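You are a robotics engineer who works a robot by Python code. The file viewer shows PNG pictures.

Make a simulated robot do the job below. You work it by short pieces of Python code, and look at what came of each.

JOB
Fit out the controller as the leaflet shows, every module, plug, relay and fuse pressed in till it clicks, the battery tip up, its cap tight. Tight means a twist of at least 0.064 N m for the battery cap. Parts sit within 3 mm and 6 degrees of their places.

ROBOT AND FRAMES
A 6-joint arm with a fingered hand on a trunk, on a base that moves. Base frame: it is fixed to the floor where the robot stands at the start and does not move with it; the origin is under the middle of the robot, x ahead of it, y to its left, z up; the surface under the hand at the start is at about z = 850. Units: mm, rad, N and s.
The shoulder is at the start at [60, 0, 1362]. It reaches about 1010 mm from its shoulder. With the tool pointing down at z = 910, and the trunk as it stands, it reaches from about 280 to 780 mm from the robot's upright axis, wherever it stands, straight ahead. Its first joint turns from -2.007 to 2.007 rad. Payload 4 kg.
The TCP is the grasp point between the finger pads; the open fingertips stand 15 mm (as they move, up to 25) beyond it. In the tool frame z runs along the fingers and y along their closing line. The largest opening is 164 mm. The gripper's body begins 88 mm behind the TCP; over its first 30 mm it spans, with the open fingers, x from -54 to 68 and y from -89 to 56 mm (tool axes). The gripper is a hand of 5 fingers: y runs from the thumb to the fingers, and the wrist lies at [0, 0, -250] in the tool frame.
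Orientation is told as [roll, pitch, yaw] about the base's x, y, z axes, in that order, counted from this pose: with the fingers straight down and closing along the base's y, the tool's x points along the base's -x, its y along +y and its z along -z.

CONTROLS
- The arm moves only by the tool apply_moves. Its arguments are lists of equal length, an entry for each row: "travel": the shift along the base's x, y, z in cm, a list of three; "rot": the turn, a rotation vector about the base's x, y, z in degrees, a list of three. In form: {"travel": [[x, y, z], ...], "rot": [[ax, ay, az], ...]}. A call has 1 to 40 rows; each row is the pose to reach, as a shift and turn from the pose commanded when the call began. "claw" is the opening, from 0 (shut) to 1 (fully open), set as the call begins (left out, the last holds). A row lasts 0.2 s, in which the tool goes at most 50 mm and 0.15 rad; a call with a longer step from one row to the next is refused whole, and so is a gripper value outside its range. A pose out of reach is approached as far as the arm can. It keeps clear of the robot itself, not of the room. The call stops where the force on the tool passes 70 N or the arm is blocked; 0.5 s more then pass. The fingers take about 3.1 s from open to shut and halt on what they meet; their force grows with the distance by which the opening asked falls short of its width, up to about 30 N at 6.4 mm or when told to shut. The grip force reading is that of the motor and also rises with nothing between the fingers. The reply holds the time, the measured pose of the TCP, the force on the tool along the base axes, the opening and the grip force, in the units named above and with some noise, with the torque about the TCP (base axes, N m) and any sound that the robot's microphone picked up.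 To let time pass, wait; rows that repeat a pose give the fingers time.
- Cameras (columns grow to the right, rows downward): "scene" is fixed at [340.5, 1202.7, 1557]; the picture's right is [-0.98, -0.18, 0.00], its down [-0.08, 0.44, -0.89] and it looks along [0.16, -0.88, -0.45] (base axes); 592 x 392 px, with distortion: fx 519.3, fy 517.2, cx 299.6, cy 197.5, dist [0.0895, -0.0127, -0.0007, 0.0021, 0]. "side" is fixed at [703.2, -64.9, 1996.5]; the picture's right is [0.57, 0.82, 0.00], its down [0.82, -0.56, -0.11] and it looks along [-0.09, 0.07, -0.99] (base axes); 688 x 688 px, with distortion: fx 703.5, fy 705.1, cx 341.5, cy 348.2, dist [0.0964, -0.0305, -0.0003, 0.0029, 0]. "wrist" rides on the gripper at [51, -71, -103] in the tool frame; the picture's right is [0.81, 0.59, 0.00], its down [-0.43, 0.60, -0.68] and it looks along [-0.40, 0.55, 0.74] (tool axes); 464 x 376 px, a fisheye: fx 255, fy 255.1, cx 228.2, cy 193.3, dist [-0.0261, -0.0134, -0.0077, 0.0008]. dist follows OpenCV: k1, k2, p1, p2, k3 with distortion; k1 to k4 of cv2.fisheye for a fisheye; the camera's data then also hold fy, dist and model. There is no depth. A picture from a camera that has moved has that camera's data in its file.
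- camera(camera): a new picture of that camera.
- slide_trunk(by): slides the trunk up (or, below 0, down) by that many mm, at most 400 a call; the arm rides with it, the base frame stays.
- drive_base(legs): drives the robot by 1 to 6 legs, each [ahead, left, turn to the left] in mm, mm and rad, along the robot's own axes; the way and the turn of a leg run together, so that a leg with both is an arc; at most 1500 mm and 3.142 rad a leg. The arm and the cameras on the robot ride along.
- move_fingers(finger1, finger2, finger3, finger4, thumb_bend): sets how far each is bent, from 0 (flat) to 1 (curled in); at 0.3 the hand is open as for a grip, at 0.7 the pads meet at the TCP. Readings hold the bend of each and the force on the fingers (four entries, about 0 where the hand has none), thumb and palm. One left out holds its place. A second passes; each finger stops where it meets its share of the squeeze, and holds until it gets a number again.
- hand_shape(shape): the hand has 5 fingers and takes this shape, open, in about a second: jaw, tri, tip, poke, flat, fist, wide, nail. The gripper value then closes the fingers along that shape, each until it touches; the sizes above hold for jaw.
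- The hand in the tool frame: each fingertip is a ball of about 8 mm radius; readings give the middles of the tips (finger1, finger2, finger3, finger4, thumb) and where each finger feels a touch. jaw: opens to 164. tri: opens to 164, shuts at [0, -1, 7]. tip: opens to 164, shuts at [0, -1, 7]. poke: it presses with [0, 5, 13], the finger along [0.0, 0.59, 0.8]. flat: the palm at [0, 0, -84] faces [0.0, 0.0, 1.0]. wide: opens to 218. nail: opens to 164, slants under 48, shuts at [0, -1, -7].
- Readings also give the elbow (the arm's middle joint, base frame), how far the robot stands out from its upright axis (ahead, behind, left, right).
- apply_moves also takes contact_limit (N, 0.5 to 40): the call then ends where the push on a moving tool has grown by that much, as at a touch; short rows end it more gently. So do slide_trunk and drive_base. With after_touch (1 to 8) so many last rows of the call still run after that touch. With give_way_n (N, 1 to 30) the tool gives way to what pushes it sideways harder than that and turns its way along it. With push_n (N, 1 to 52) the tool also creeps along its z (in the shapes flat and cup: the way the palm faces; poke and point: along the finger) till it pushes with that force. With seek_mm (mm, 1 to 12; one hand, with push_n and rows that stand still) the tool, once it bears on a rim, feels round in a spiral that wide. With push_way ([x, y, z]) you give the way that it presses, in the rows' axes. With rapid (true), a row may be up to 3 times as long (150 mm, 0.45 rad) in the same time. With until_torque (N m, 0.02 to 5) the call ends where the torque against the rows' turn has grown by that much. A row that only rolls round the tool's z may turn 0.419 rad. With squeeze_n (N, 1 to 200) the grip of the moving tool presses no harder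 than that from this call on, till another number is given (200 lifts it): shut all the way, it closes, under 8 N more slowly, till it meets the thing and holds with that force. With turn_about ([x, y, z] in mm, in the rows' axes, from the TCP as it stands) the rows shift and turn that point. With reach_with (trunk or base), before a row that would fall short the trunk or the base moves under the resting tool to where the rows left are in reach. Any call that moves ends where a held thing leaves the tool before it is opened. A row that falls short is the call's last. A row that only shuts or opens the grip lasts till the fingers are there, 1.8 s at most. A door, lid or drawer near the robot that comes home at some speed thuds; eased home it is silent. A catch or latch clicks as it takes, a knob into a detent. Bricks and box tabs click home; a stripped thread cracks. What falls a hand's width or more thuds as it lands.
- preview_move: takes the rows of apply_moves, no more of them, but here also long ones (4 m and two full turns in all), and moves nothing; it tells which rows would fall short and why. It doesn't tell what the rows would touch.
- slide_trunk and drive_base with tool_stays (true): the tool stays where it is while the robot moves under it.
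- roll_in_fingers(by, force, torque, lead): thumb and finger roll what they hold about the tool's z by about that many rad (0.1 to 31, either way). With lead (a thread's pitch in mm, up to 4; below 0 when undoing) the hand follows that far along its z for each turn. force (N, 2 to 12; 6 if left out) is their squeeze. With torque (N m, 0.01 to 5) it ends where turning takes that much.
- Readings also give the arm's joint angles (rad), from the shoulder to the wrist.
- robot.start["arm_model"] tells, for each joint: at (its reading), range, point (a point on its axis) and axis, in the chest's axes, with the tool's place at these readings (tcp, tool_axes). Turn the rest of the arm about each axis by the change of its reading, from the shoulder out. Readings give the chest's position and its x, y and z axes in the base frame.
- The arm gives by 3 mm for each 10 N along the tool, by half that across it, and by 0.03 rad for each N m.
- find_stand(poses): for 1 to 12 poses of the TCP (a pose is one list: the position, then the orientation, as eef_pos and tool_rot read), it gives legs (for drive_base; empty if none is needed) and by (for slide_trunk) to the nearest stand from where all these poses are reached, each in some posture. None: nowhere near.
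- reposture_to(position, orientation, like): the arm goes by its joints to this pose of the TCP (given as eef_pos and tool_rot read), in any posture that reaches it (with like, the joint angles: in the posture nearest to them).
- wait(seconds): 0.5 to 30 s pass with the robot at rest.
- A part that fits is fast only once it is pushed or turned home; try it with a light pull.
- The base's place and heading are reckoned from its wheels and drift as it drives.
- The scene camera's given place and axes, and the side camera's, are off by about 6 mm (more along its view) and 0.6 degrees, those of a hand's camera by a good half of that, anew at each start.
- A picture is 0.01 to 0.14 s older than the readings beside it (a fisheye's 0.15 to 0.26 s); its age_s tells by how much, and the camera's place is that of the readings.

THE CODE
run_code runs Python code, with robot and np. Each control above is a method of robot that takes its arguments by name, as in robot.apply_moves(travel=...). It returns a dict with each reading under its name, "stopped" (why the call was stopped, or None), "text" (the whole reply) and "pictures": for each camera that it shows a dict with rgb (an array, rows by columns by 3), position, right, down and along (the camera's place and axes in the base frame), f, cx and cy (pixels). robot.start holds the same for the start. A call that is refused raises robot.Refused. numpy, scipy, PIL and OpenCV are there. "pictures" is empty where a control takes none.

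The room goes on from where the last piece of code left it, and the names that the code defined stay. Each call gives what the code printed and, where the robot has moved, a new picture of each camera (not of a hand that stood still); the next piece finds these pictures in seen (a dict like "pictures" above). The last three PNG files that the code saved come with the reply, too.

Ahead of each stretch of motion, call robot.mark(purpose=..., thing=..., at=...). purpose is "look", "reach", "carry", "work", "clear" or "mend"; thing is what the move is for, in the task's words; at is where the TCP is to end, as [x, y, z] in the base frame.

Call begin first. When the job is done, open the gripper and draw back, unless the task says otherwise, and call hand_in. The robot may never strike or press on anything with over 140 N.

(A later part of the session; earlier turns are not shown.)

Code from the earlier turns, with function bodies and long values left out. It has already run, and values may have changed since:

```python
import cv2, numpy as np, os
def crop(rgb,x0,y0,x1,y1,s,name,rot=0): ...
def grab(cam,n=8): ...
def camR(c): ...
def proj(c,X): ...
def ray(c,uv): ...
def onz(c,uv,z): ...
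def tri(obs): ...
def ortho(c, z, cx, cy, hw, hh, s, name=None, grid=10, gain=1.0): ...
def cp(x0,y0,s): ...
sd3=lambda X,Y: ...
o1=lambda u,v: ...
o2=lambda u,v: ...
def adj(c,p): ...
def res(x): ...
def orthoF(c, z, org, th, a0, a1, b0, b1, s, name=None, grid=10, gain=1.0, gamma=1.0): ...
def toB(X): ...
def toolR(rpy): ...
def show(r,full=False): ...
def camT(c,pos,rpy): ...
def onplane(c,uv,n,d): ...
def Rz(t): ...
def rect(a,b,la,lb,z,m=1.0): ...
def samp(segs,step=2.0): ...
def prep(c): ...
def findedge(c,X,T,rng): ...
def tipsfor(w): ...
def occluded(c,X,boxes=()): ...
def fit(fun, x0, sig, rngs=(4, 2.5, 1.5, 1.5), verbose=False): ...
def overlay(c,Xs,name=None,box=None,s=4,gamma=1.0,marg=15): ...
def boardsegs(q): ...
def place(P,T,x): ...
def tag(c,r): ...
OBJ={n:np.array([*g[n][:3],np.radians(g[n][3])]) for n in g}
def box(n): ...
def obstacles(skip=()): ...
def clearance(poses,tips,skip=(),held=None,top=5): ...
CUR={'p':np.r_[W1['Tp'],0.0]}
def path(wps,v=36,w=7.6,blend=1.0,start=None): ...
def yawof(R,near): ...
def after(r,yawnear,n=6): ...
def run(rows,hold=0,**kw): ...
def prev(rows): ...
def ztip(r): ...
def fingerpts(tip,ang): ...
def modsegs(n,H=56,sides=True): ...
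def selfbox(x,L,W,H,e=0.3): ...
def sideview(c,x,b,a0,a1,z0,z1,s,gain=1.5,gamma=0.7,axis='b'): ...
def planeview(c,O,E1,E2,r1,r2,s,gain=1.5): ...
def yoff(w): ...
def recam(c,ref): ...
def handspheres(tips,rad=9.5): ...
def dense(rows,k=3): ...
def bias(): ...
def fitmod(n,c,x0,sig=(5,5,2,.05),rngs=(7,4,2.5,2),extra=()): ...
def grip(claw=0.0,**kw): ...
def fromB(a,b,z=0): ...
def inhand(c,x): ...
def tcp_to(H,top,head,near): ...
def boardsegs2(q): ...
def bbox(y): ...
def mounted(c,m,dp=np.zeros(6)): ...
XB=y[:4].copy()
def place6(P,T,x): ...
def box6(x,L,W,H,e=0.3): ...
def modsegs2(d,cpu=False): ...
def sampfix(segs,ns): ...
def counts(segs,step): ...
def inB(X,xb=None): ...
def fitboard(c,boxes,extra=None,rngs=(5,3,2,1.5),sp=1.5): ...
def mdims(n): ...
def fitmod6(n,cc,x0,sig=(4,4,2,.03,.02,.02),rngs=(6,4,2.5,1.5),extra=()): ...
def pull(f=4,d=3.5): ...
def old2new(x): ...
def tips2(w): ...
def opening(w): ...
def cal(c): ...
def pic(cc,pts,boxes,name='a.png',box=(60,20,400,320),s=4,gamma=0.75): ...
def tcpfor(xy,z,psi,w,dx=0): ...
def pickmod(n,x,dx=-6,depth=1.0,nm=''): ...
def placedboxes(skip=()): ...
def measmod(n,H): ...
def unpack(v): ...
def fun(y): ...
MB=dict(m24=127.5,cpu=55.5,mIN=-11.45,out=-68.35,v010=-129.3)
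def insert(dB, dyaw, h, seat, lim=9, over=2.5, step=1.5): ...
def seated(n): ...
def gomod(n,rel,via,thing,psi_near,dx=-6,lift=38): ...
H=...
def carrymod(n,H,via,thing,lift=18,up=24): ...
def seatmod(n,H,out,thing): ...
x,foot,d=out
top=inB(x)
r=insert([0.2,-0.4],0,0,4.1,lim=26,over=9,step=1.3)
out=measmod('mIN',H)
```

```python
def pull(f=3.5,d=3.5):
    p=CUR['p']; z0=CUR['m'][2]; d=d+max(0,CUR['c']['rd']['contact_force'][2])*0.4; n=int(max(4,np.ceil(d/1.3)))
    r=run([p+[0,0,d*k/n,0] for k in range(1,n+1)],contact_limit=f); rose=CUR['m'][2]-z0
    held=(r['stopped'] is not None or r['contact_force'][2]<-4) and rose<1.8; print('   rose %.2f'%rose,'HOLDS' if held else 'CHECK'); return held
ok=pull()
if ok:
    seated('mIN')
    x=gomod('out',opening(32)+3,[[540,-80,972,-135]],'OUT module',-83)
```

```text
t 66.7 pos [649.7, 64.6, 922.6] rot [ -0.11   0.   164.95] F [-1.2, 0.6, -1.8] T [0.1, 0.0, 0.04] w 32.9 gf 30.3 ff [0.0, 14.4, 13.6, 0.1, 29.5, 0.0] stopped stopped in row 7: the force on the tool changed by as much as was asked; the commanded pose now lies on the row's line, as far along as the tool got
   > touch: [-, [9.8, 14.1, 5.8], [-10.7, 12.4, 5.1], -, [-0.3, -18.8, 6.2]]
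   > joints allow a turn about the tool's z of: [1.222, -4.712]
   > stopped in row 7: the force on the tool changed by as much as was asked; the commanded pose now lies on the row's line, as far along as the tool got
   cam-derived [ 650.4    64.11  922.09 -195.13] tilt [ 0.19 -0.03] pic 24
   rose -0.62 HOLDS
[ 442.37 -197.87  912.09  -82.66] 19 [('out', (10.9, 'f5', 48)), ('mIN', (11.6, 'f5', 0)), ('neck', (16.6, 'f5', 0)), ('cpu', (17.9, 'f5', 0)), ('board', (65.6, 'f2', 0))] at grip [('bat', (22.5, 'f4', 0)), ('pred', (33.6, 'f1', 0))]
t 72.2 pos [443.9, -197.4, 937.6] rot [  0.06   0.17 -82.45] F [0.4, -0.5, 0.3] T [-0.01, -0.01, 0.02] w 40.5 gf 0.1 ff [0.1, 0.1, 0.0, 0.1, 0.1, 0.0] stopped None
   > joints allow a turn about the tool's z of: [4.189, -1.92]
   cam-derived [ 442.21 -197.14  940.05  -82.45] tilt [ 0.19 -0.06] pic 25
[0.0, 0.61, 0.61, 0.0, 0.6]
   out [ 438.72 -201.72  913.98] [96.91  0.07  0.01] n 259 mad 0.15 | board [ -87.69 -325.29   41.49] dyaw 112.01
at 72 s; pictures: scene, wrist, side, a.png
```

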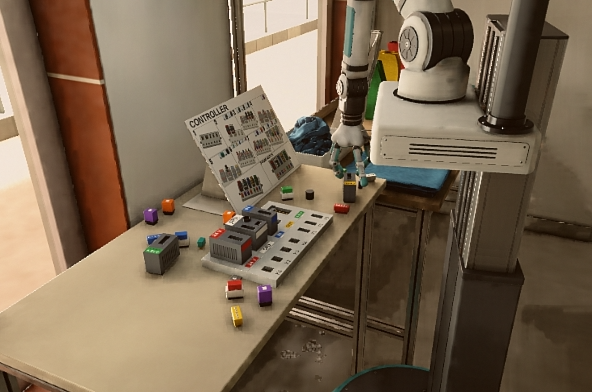

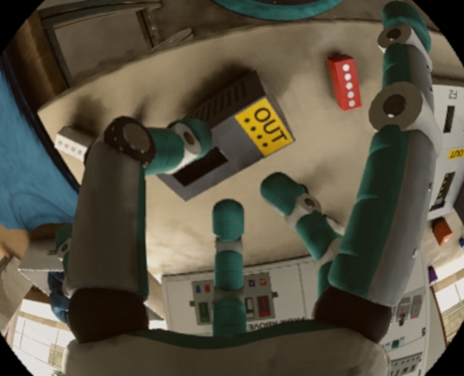

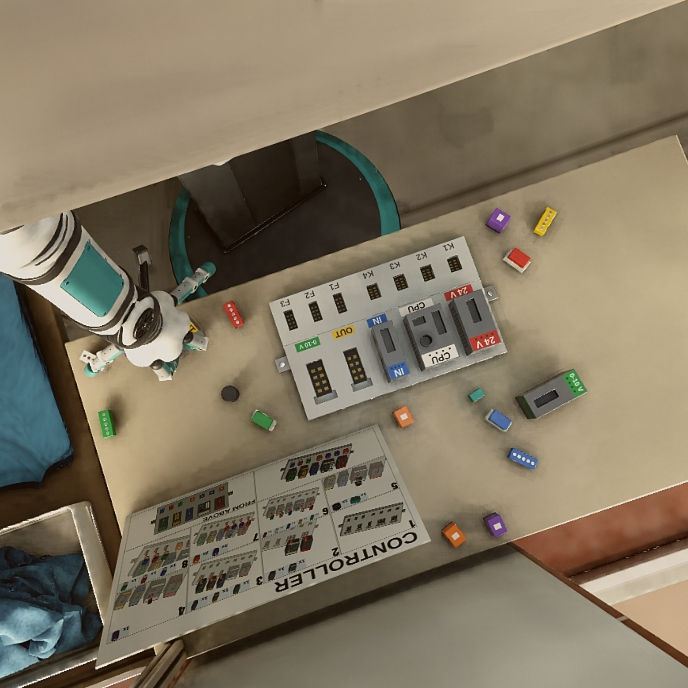

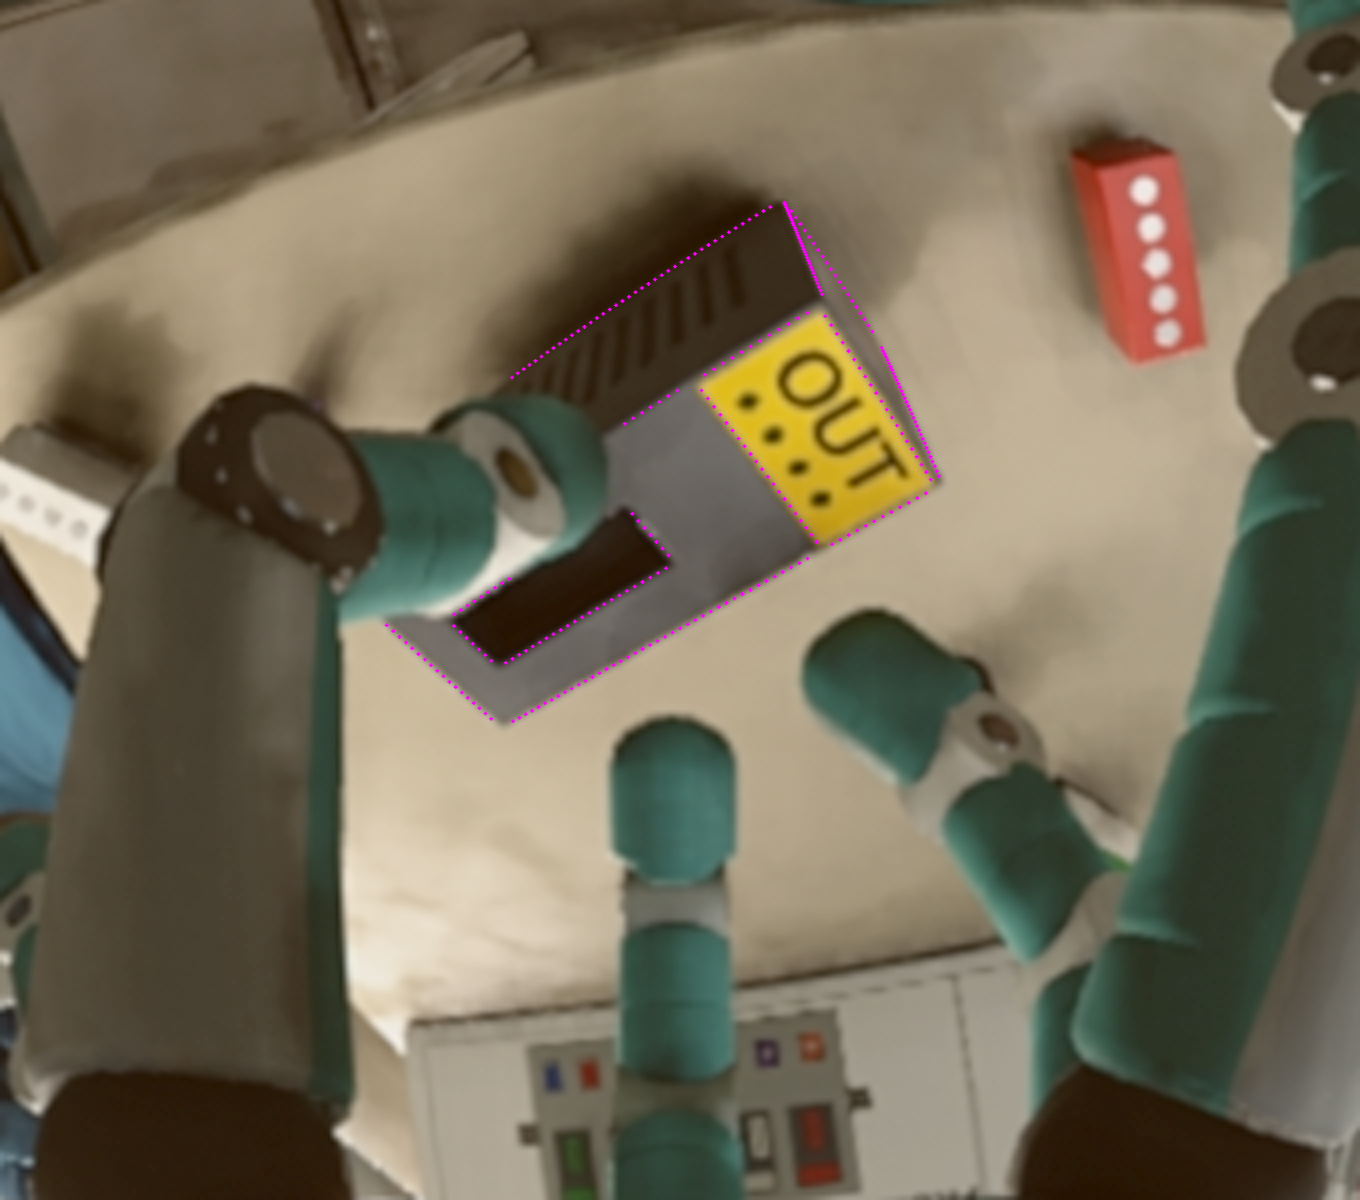

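```python
OBJ['out']=x[:4].copy(); x[2]=913.2
H=pickmod('out',x,depth=0)
if H is not None:
    H[2]+=0.6
    out=carrymod('out',H,[[470,-160,972,-100],[610,-20,975,-186]],'OUT module',lift=35,up=24)
```

```text
[ 440.72 -195.44  913.2   -83.09] 4 [('out', (3.4, 'f2', 11)), ('pwhite', (42.4, 'f4', 11)), ('table', (46.7, 'f2', 11))]
t 73.3 pos [440.2, -195.4, 914.1] rot [  0.06   0.17 -83.02] F [0.5, 0.6, -0.1] T [-0.01, 0.0, 0.03] w 53.3 gf 0.0 ff [0.0, 0.0, 0.0, 0.0, 0.0, 0.1] stopped None
   > joints allow a turn about the tool's z of: [4.363, -2.094]
   cam-derived [ 440.95 -196.05  916.2   -82.91] tilt [ 0.36 -0.05] pic 26
   out [ 439.11 -203.19  912.19] [97.26  0.05  0.07] n 313 mad 0.13 | board [ -86.92 -326.6    39.7 ] dyaw 112.36
   in hand [ -6.88  -2.71   3.97 180.17]
t 75.0 pos [441.7, -195.6, 915.2] rot [  0.11   0.34 -83.42] F [-0.3, -0.3, 0.4] T [0.01, -0.01, 0.0] w 38.8 gf 29.9 ff [0.1, 14.0, 13.9, 0.0, 27.9, 0.1] stopped None
   > mean force: [0.09, -0.02, 0.21]
   > touch: [-, [13.3, 16.4, 4.7], [-14.2, 16.1, 5.0], -, [-0.4, -19.4, 5.7]]
   > joints allow a turn about the tool's z of: [4.363, -2.094]
   cam-derived [ 440.79 -196.13  913.86  -83.52] tilt [ 0.26 -0.04] pic 27
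   tips [[100.1, -33.0, -0.5], [13.3, 22.4, 5.1], [-14.4, 21.4, 5.0], [-101.3, -32.6, -2.0], [-0.2, -23.9, 4.6]] [0.18, 0.62, 0.62, 0.17, 0.61]
   out [ 440.59 -203.18  914.17] [96.66  0.6   1.96] n 264 mad 0.15 | board [ -85.49 -326.21   41.68] dyaw 111.76
   in hand [ -6.98  -0.99  -0.34 180.18]
[ 636.75    9.92  944.75 -195.28] 18 [('mIN', (9.0, 'f5', 50)), ('board', (9.0, 'held', 50)), ('bat', (22.4, 'held', 0)), ('pred', (34.0, 'held', 7)), ('or1', (36.0, 'f1', 50))]
t 79.9 pos [636.5, 10.9, 945.3] rot [ -0.11  -0.06 164.84] F [-0.9, -0.7, -1.6] T [0.0, 0.0, 0.0] w 38.4 gf 30.1 ff [0.1, 16.1, 16.0, 0.0, 32.0, 0.0] stopped None
   > mean force: [-0.17, -0.24, -1.38]
   > touch: [-, [15.4, 15.5, 4.7], [-14.8, 16.0, 4.8], -, [-0.5, -19.8, 5.5]]
   > joints allow a turn about the tool's z of: [1.396, -4.538]
   cam-derived [ 636.11    9.15  944.23 -195.09] tilt [0.12 0.04] pic 28
   board fit: cam shift [ 1.4  -0.15  1.62] [-0.02 -0.15  0.03] n 469 mad 0.13
   out [631.21  12.96 945.63] [-14.62   0.22  -1.29] n 267 mad 0.10 | board [ 42.24 -67.87  73.14] dyaw 0.48
   foot [ 43.55 -67.22  10.28]
at 80 s; pictures: scene, wrist, side, a.png
```

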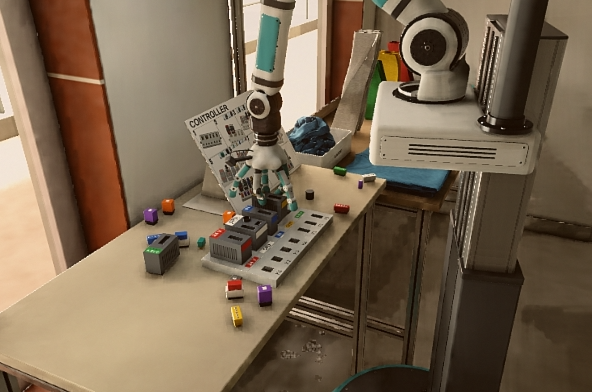

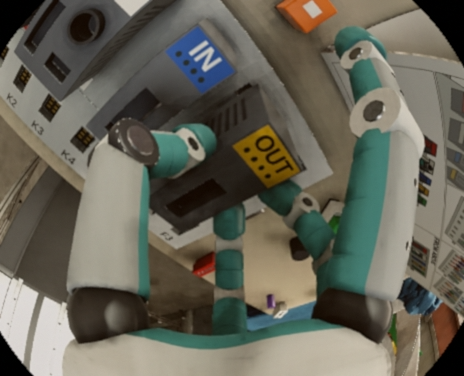

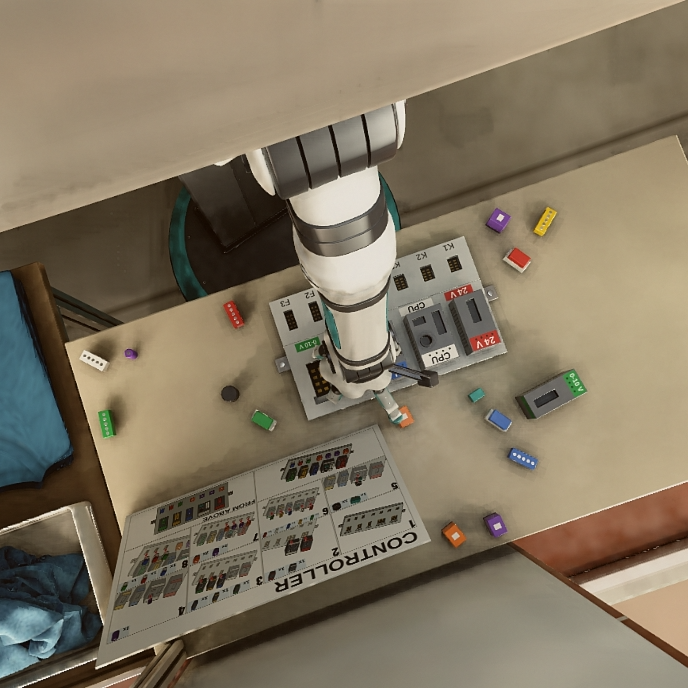

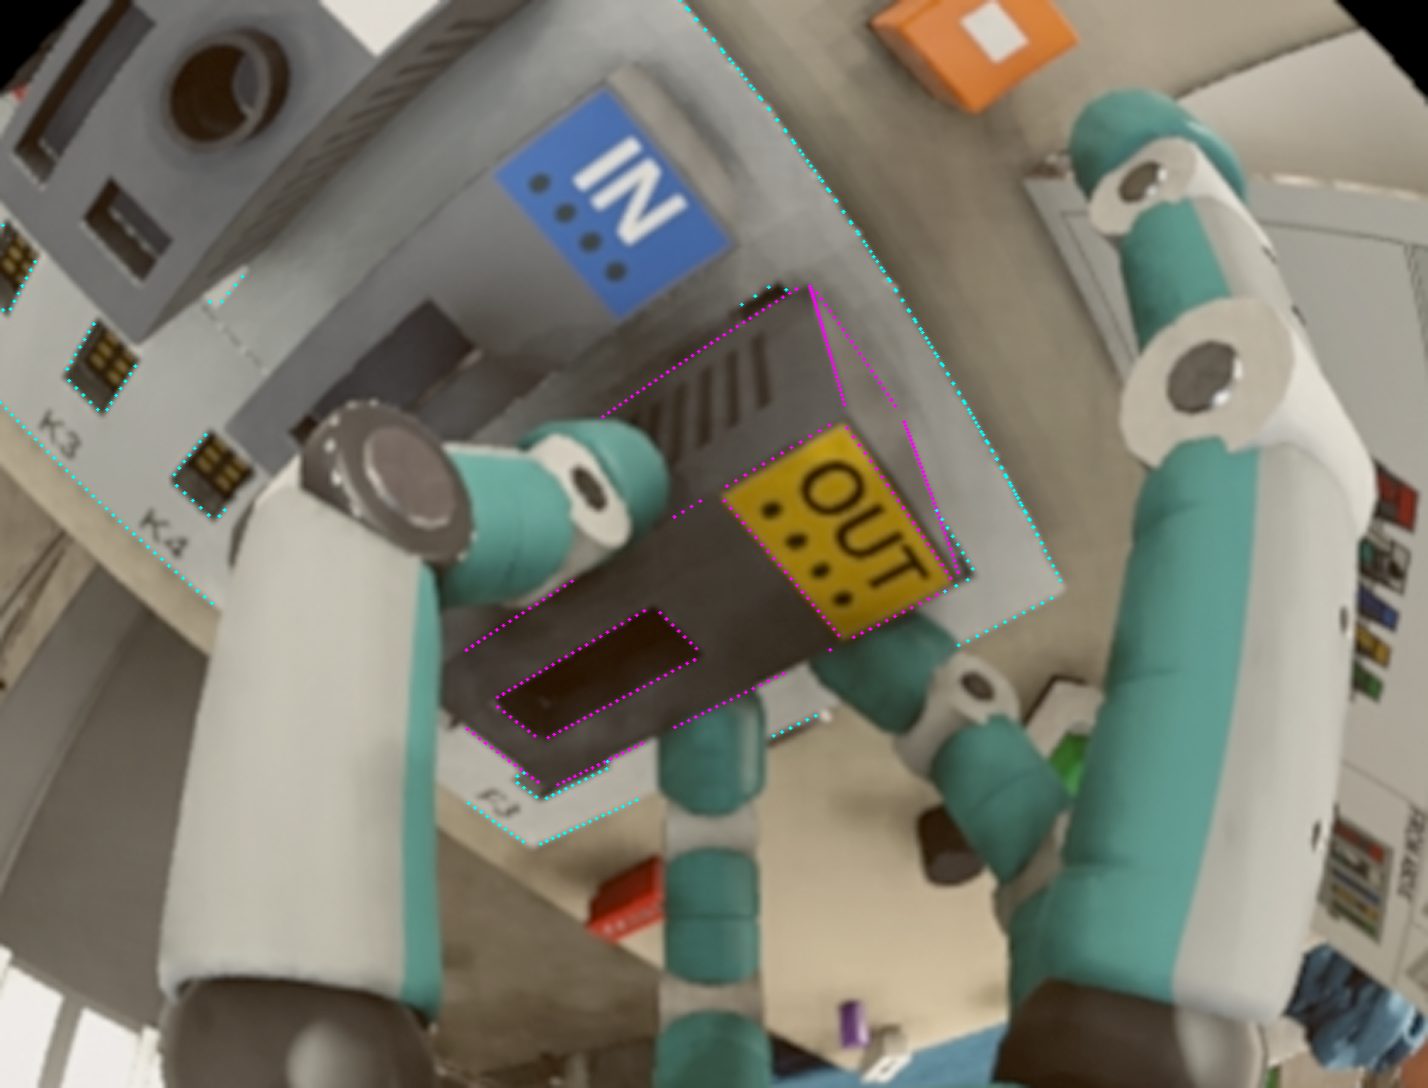

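```python
def seatmod(n,H,out,thing,lim=20):
    x,foot,d=out; lag=Rz(XB[3]).T@d[:3]*0.3; top=inB(x); m=0.75*foot+0.25*top
    robot.mark(purpose='work',thing=thing,at=list(CUR['p'][:3]-[0,0,foot[2]+8]))
    r=insert([41.5-m[0]+lag[0],MB[n]-m[1]+lag[1]],-np.degrees(x[3]-XB[3])*0.8,foot[2],8.5,lim=lim,over=lim*0.3+1)
    out=measmod(n,H); ok=False
    if 'snap' in r['text']: ok=pull()
    return ok,out
ok,out=seatmod('out',H,out,'OUT module')
```

```text
t 83.6 pos [636.2, 9.4, 926.0] rot [ -0.29   0.06 164.44] F [-0.1, 1.3, 16.9] T [0.18, -0.05, 0.0] w 39.8 gf 30.2 ff [0.0, 15.8, 16.4, 0.0, 34.3, 0.0] stopped None
   > touch: [-, [13.8, 14.7, 4.8], [-14.3, 14.8, 5.0], -, [0.2, -21.7, 5.5]]
   > joints allow a turn about the tool's z of: [1.396, -4.712]
   > heard: snap
   cam-derived [ 636.39    9.22  925.88 -195.47] tilt [ 0.29 -0.04] pic 29
   sunk 18.4 of 18.8 SNAP
   board fit: cam shift [ 0.35 -1.32  0.23] [-0.16 -0.12 -0.01] n 430 mad 0.14
   out [630.43  12.43 927.28] [-16.     0.63  -0.33] n 259 mad 0.18 | board [ 41.62 -68.59  54.79] dyaw -0.90
   foot [ 41.8  -67.92  -8.19]
t 85.7 pos [635.4, 8.8, 926.9] rot [ -0.17  -0.06 164.32] F [2.7, -0.9, -2.7] T [0.07, -0.07, -0.02] w 39.3 gf 30.2 ff [0.0, 15.0, 15.1, 0.0, 30.7, 0.0] stopped stopped in row 8: the force on the tool changed by as much as was asked; the commanded pose now lies on the row's line, as far along as the tool got
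   > touch: [-, [14.7, 16.5, 5.1], [-12.6, 16.3, 5.0], -, [-0.4, -19.3, 5.6]]
   > joints allow a turn about the tool's z of: [1.396, -4.538]
   > stopped in row 8: the force on the tool changed by as much as was asked; the commanded pose now lies on the row's line, as far along as the tool got
   cam-derived [ 636.66    9.3   925.96 -195.62] tilt [0.24 0.07] pic 30
   rose 0.08 HOLDS
at 86 s; pictures: scene, wrist, side, a.png
```

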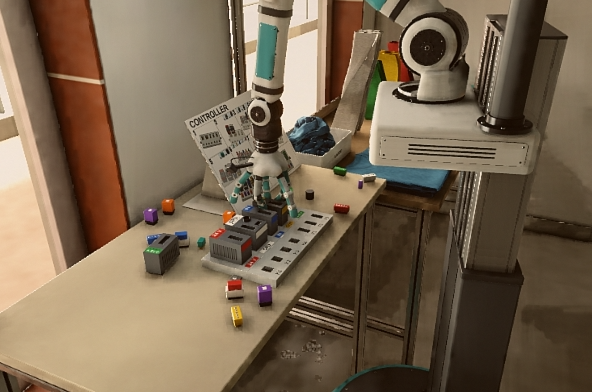

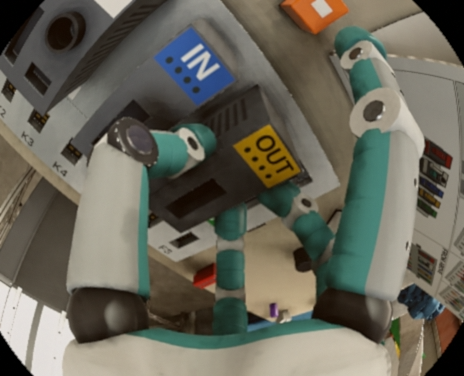

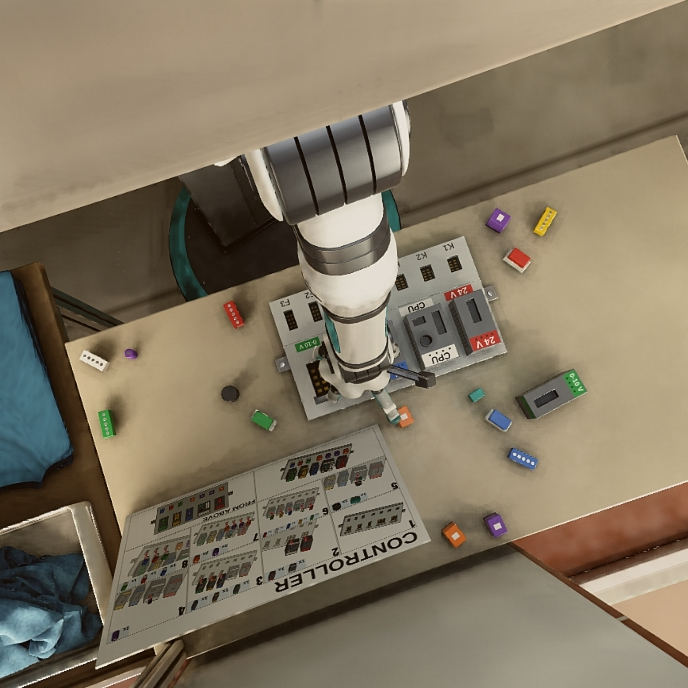

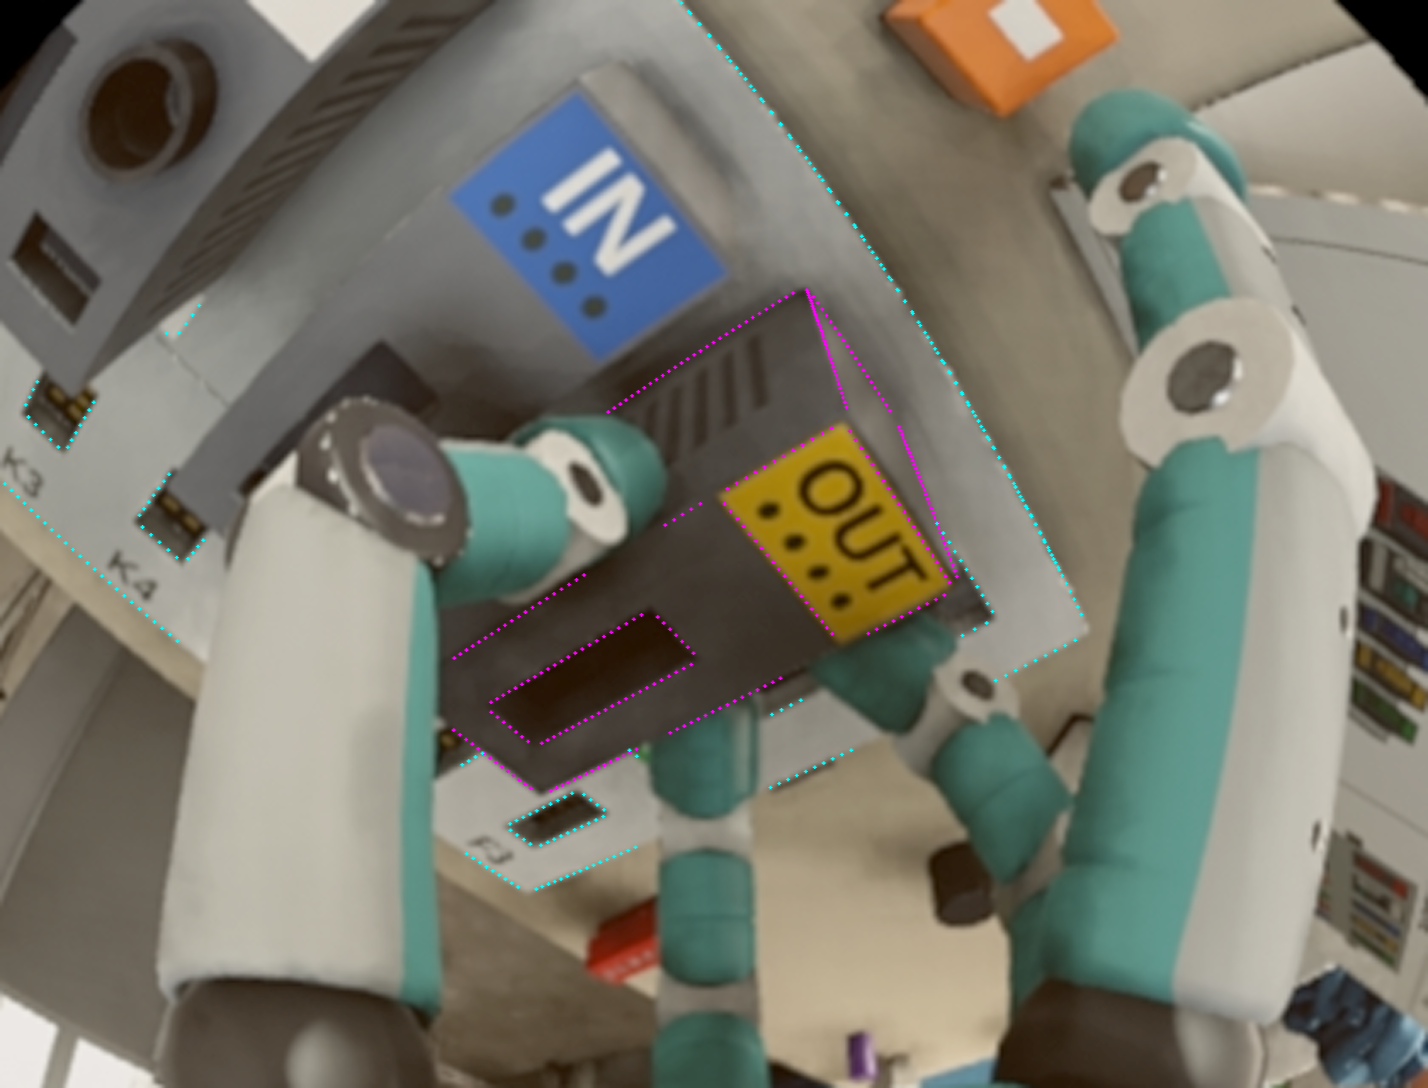

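```python
seated('out')
x=gomod('v010',opening(36)+4,[[720,150,972,-150]],'0-10 V module',-96,lift=42)
if fit.mad<0.22 and np.linalg.norm(x[:2]-OBJ['v010'][:2])<5:
    OBJ['v010']=x[:4].copy(); x[2]=913.2; H=pickmod('v010',x,depth=1); pic(cal(CUR['c']),[fitmod6.pts],[fitmod6.box],'b.png')
```

```text
[841.94 242.91 912.09 -96.01] 18 [('v010', (11.0, 'f5', 45)), ('out', (16.2, 'f2', 0)), ('mIN', (17.0, 'f5', 0)), ('neck', (17.5, 'f5', 9)), ('m24', (24.1, 'f5', 25))] at grip [('fblue', (6.3, 'f4', 0)), ('card', (28.2, 'f4', 0))]
t 90.6 pos [841.6, 242.3, 939.3] rot [ -0.17  -0.34 -96.14] F [-0.1, 0.5, 0.4] T [0.01, 0.04, 0.03] w 44.1 gf 0.0 ff [0.1, 0.0, 0.1, 0.0, 0.0, 0.0] stopped None
   > joints allow a turn about the tool's z of: [2.618, -3.316]
   cam-derived [839.68 244.01 939.57 -96.06] tilt [-0.24  0.24] pic 31
[0.0, 0.59, 0.59, 0.0, 0.59]
   v010 [839.16 236.65 912.33] [83.86 -0.06  0.05] n 271 mad 0.11 | board [184.75 202.26  39.84] dyaw 98.96
[842.74 242.3  912.2  -96.14] 4 [('v010', (2.5, 'f2', 6)), ('fblue', (25.9, 'f4', 11)), ('card', (39.8, 'f4', 11))]
t 91.6 pos [843.2, 242.4, 911.3] rot [ -0.23  -0.34 -96.14] F [0.9, -0.6, 0.2] T [0.02, 0.03, 0.0] w 56.9 gf 0.0 ff [0.0, 0.1, 0.0, 0.0, 0.1, 0.0] stopped None
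   > joints allow a turn about the tool's z of: [2.618, -3.316]
   cam-derived [845.16 240.88 912.8  -96.23] tilt [-0.25  0.32] pic 32
   v010 [842.11 234.55 911.38] [84.   -0.04  0.01] n 303 mad 0.16 | board [188.14 201.    38.89] dyaw 99.10
   in hand [ -6.61  -2.34   1.47 180.23]
t 93.8 pos [843.3, 242.5, 911.1] rot [ -0.17  -0.23 -96.14] F [1.3, -0.5, -0.1] T [0.02, 0.0, -0.02] w 41.3 gf 29.8 ff [0.0, 14.6, 15.4, 0.1, 29.9, 0.0] stopped None
   > mean force: [-0.13, -0.03, 0.01]
   > touch: [-, [15.2, 18.3, 5.2], [-14.9, 18.1, 5.6], -, [-0.1, -22.0, 6.3]]
   > joints allow a turn about the tool's z of: [2.618, -3.316]
   cam-derived [845.27 241.   912.66 -96.24] tilt [-0.24  0.25] pic 33
   tips [[91.5, -30.3, 3.7], [14.8, 22.8, 4.5], [-14.8, 23.1, 6.4], [-94.3, -30.6, 3.3], [0.2, -25.8, 6.4]] [0.25, 0.61, 0.61, 0.22, 0.6]
   v010 [842.8  235.11 914.9 ] [83.82 -0.1  -0.18] n 260 mad 0.15 | board [188.66 201.72  42.41] dyaw 98.91
   in hand [ -6.13  -1.83  -2.2  180.06]
at 94 s; pictures: scene, wrist, side, a.png, b.png
```

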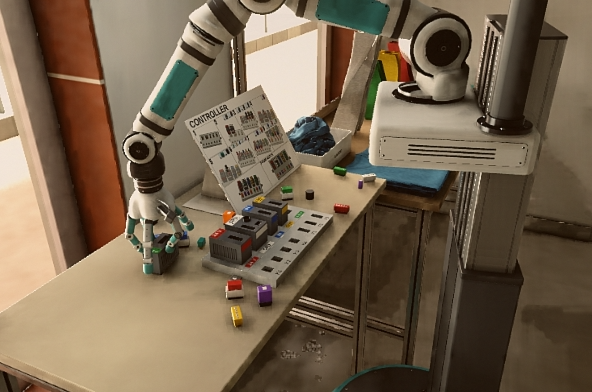

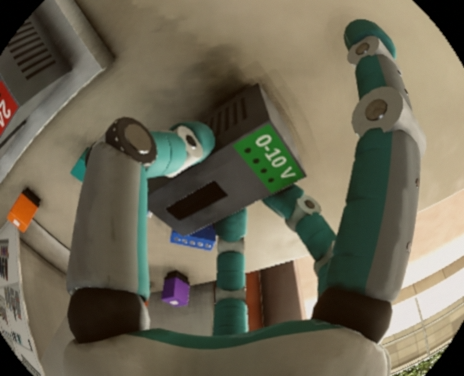

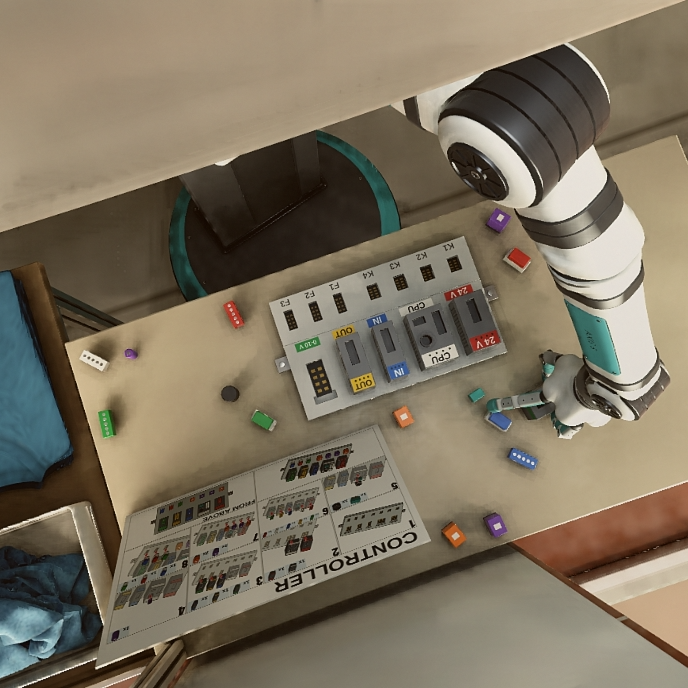

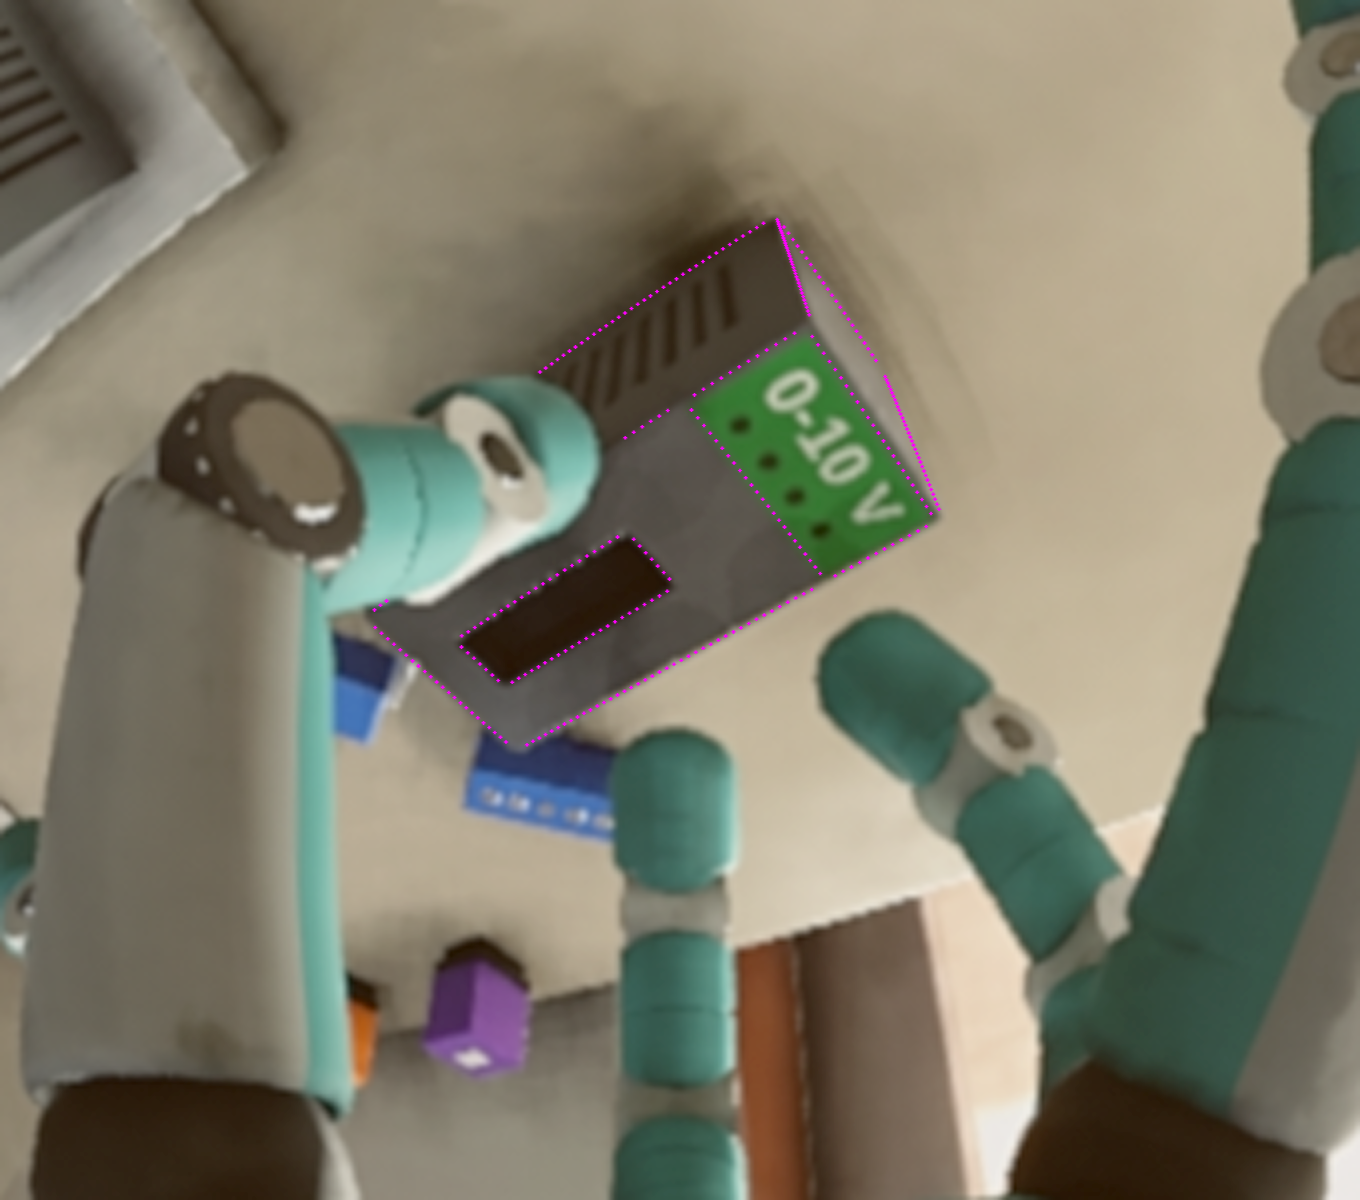

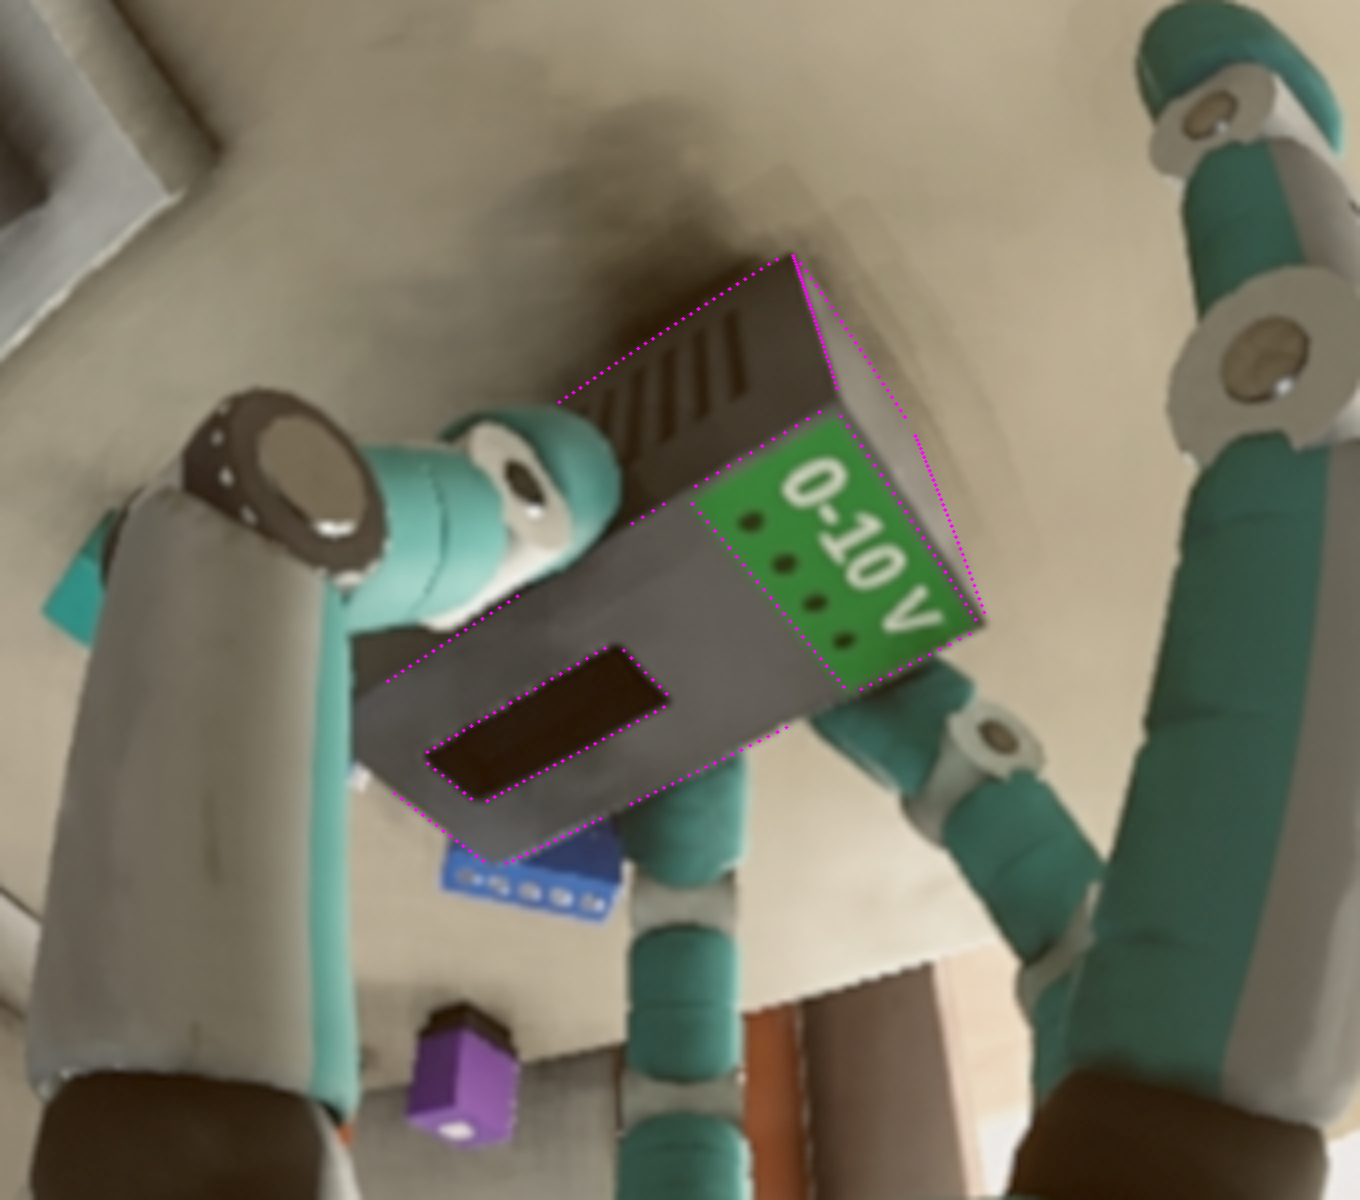

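```python
H[2]=-1.5
out=carrymod('v010',H,[[760,185,1012,-125],[635,10,1014,-190]],'0-10 V module',lift=45,up=52)
```

```text
[ 619.84  -49.5   942.99 -195.16] 19 [('out', (8.5, 'f5', 53)), ('board', (9.0, 'held', 53)), ('neck', (14.9, 'held', 21)), ('fblue', (17.4, 'held', 4)), ('m24', (19.9, 'held', 12))]
t 98.7 pos [619.3, -49.0, 944.3] rot [  0.17  -0.17 165.01] F [-0.5, -0.8, -2.0] T [-0.03, 0.0, 0.0] w 40.5 gf 30.1 ff [0.1, 16.2, 16.6, 0.0, 33.0, 0.1] stopped None
   > mean force: [-0.17, 0.1, -1.72]
   > touch: [-, [16.2, 16.7, 4.6], [-14.7, 16.3, 6.4], -, [-0.2, -22.4, 7.2]]
   > joints allow a turn about the tool's z of: [1.571, -4.363]
   cam-derived [ 617.81  -48.24  944.04 -195.01] tilt [-0.21  0.2 ] pic 34
   board fit: cam shift [ 1.53 -3.43  0.42] [-0.02 -0.31  0.05] n 368 mad 0.14
   v010 [613.72 -47.44 946.18] [-15.88  -0.76  -0.95] n 268 mad 0.11 | board [  41.09 -130.75   73.69] dyaw -0.78
   foot [  42.31 -131.37   10.82]
at 99 s; pictures: scene, wrist, side, a.png
```

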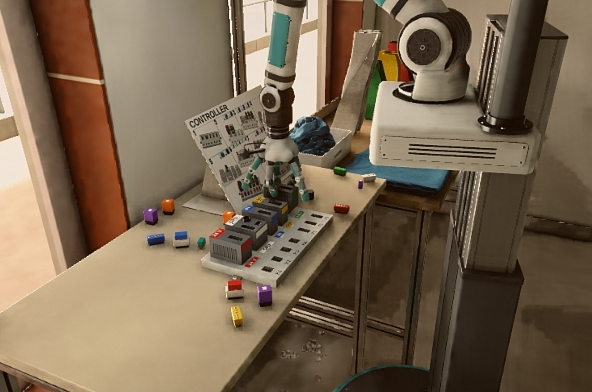

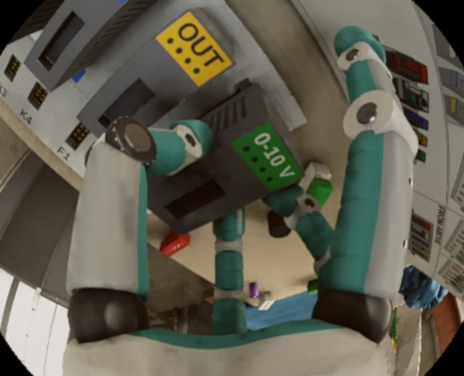

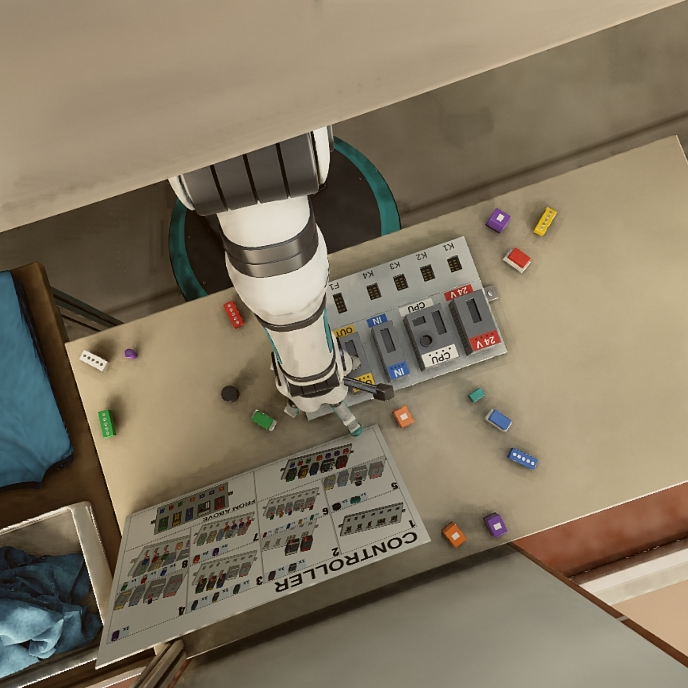

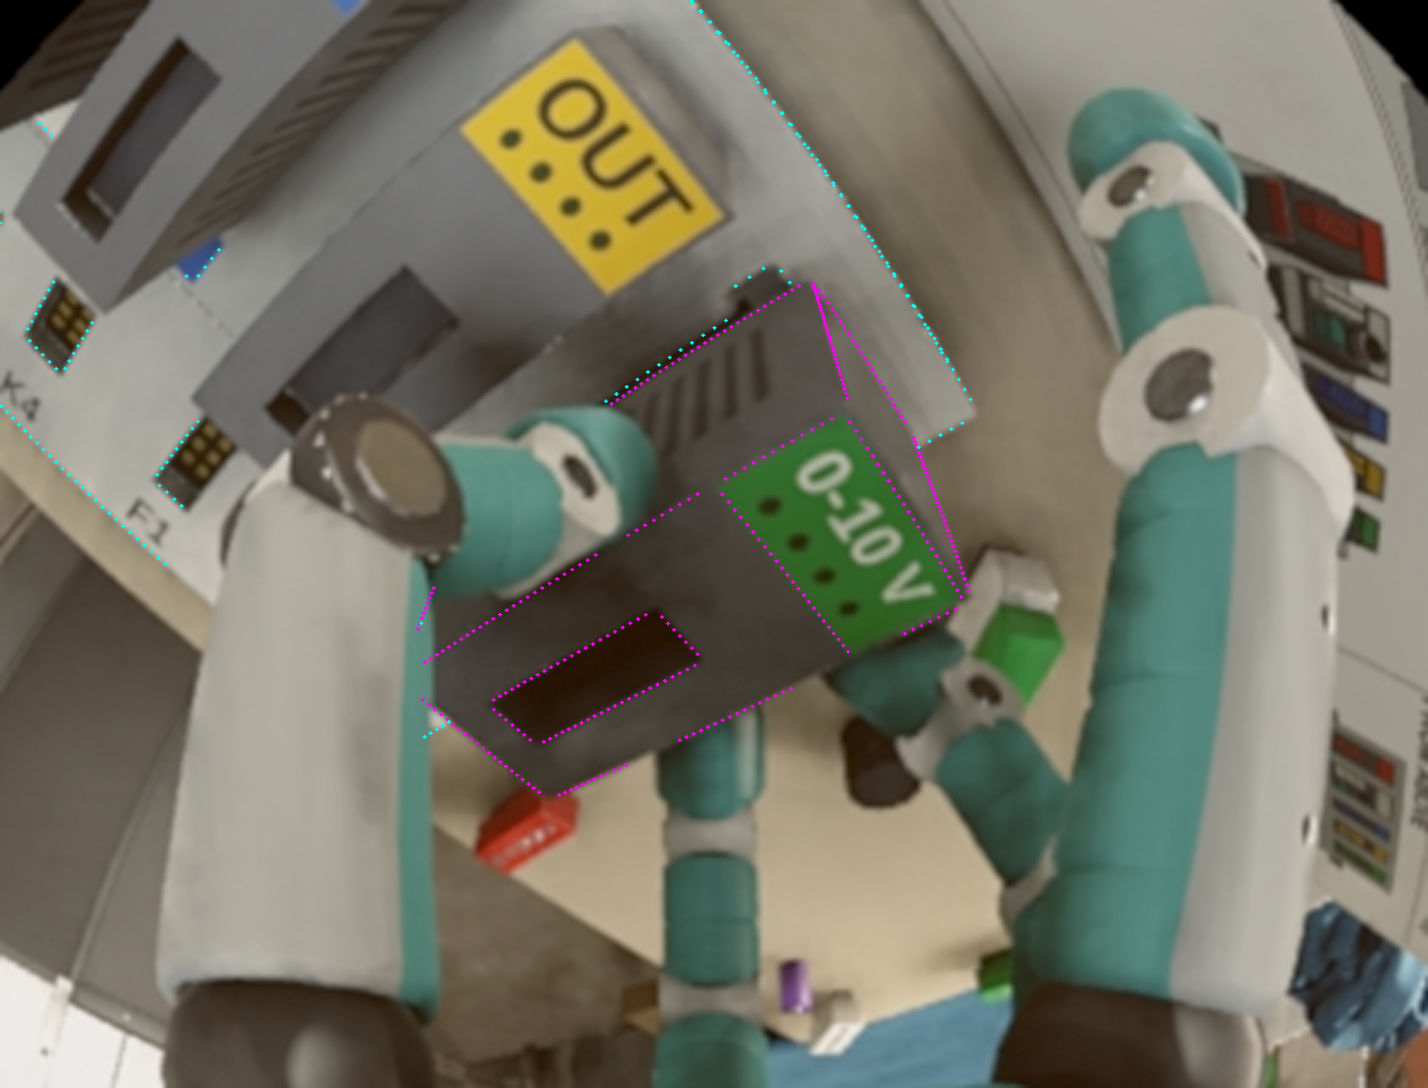

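```python
x,foot,d=out
ok,out=seatmod('v010',H,(x,foot,d*0),'0-10 V module',lim=20)
```

```text
t 102.8 pos [618.4, -47.8, 925.2] rot [  0.11   0.34 165.47] F [0.4, -1.9, 1.1] T [-0.01, 0.01, -0.06] w 41.6 gf 30.3 ff [0.0, 14.9, 16.0, 0.0, 29.2, 0.1] stopped stopped in row 17: the force on the tool changed by as much as was asked; the commanded pose now lies on the row's line, as far along as the tool got
   > touch: [-, [13.4, 18.8, 4.8], [-13.4, 17.8, 6.2], -, [-0.2, -21.7, 5.0]]
   > joints allow a turn about the tool's z of: [1.571, -4.538]
   > heard: snap
   > stopped in row 17: the force on the tool changed by as much as was asked; the commanded pose now lies on the row's line, as far along as the tool got
   cam-derived [ 619.38  -47.11  924.71 -194.59] tilt [-0.15 -0.29] pic 35
   sunk 19.3 of 19.3 SNAP
   board fit: cam shift [ 0.89 -2.44  0.18] [ 0.04 -0.18  0.08] n 296 mad 0.15
   v010 [614.47 -46.94 927.25] [-15.32   0.72  -0.3 ] n 256 mad 0.10 | board [  41.68 -130.07   54.76] dyaw -0.22
   foot [  41.79 -129.24   -8.23]
t 104.0 pos [618.2, -48.0, 925.6] rot [  0.     0.34 165.36] F [-0.2, -2.8, -2.8] T [0.0, 0.02, -0.04] w 41.8 gf 30.3 ff [0.0, 16.2, 16.6, 0.0, 29.5, 0.0] stopped stopped in row 3: the force on the tool changed by as much as was asked; the commanded pose now lies on the row's line, as far along as the tool got
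   > touch: [-, [15.1, 18.2, 6.1], [-13.9, 17.6, 5.6], -, [-0.4, -21.5, 5.7]]
   > joints allow a turn about the tool's z of: [1.571, -4.538]
   > stopped in row 3: the force on the tool changed by as much as was asked; the commanded pose now lies on the row's line, as far along as the tool got
   cam-derived [ 619.25  -47.33  925.03 -194.66] tilt [-0.09 -0.31] pic 36
   rose 0.32 HOLDS
at 104 s; pictures: scene, wrist, side, a.png
```

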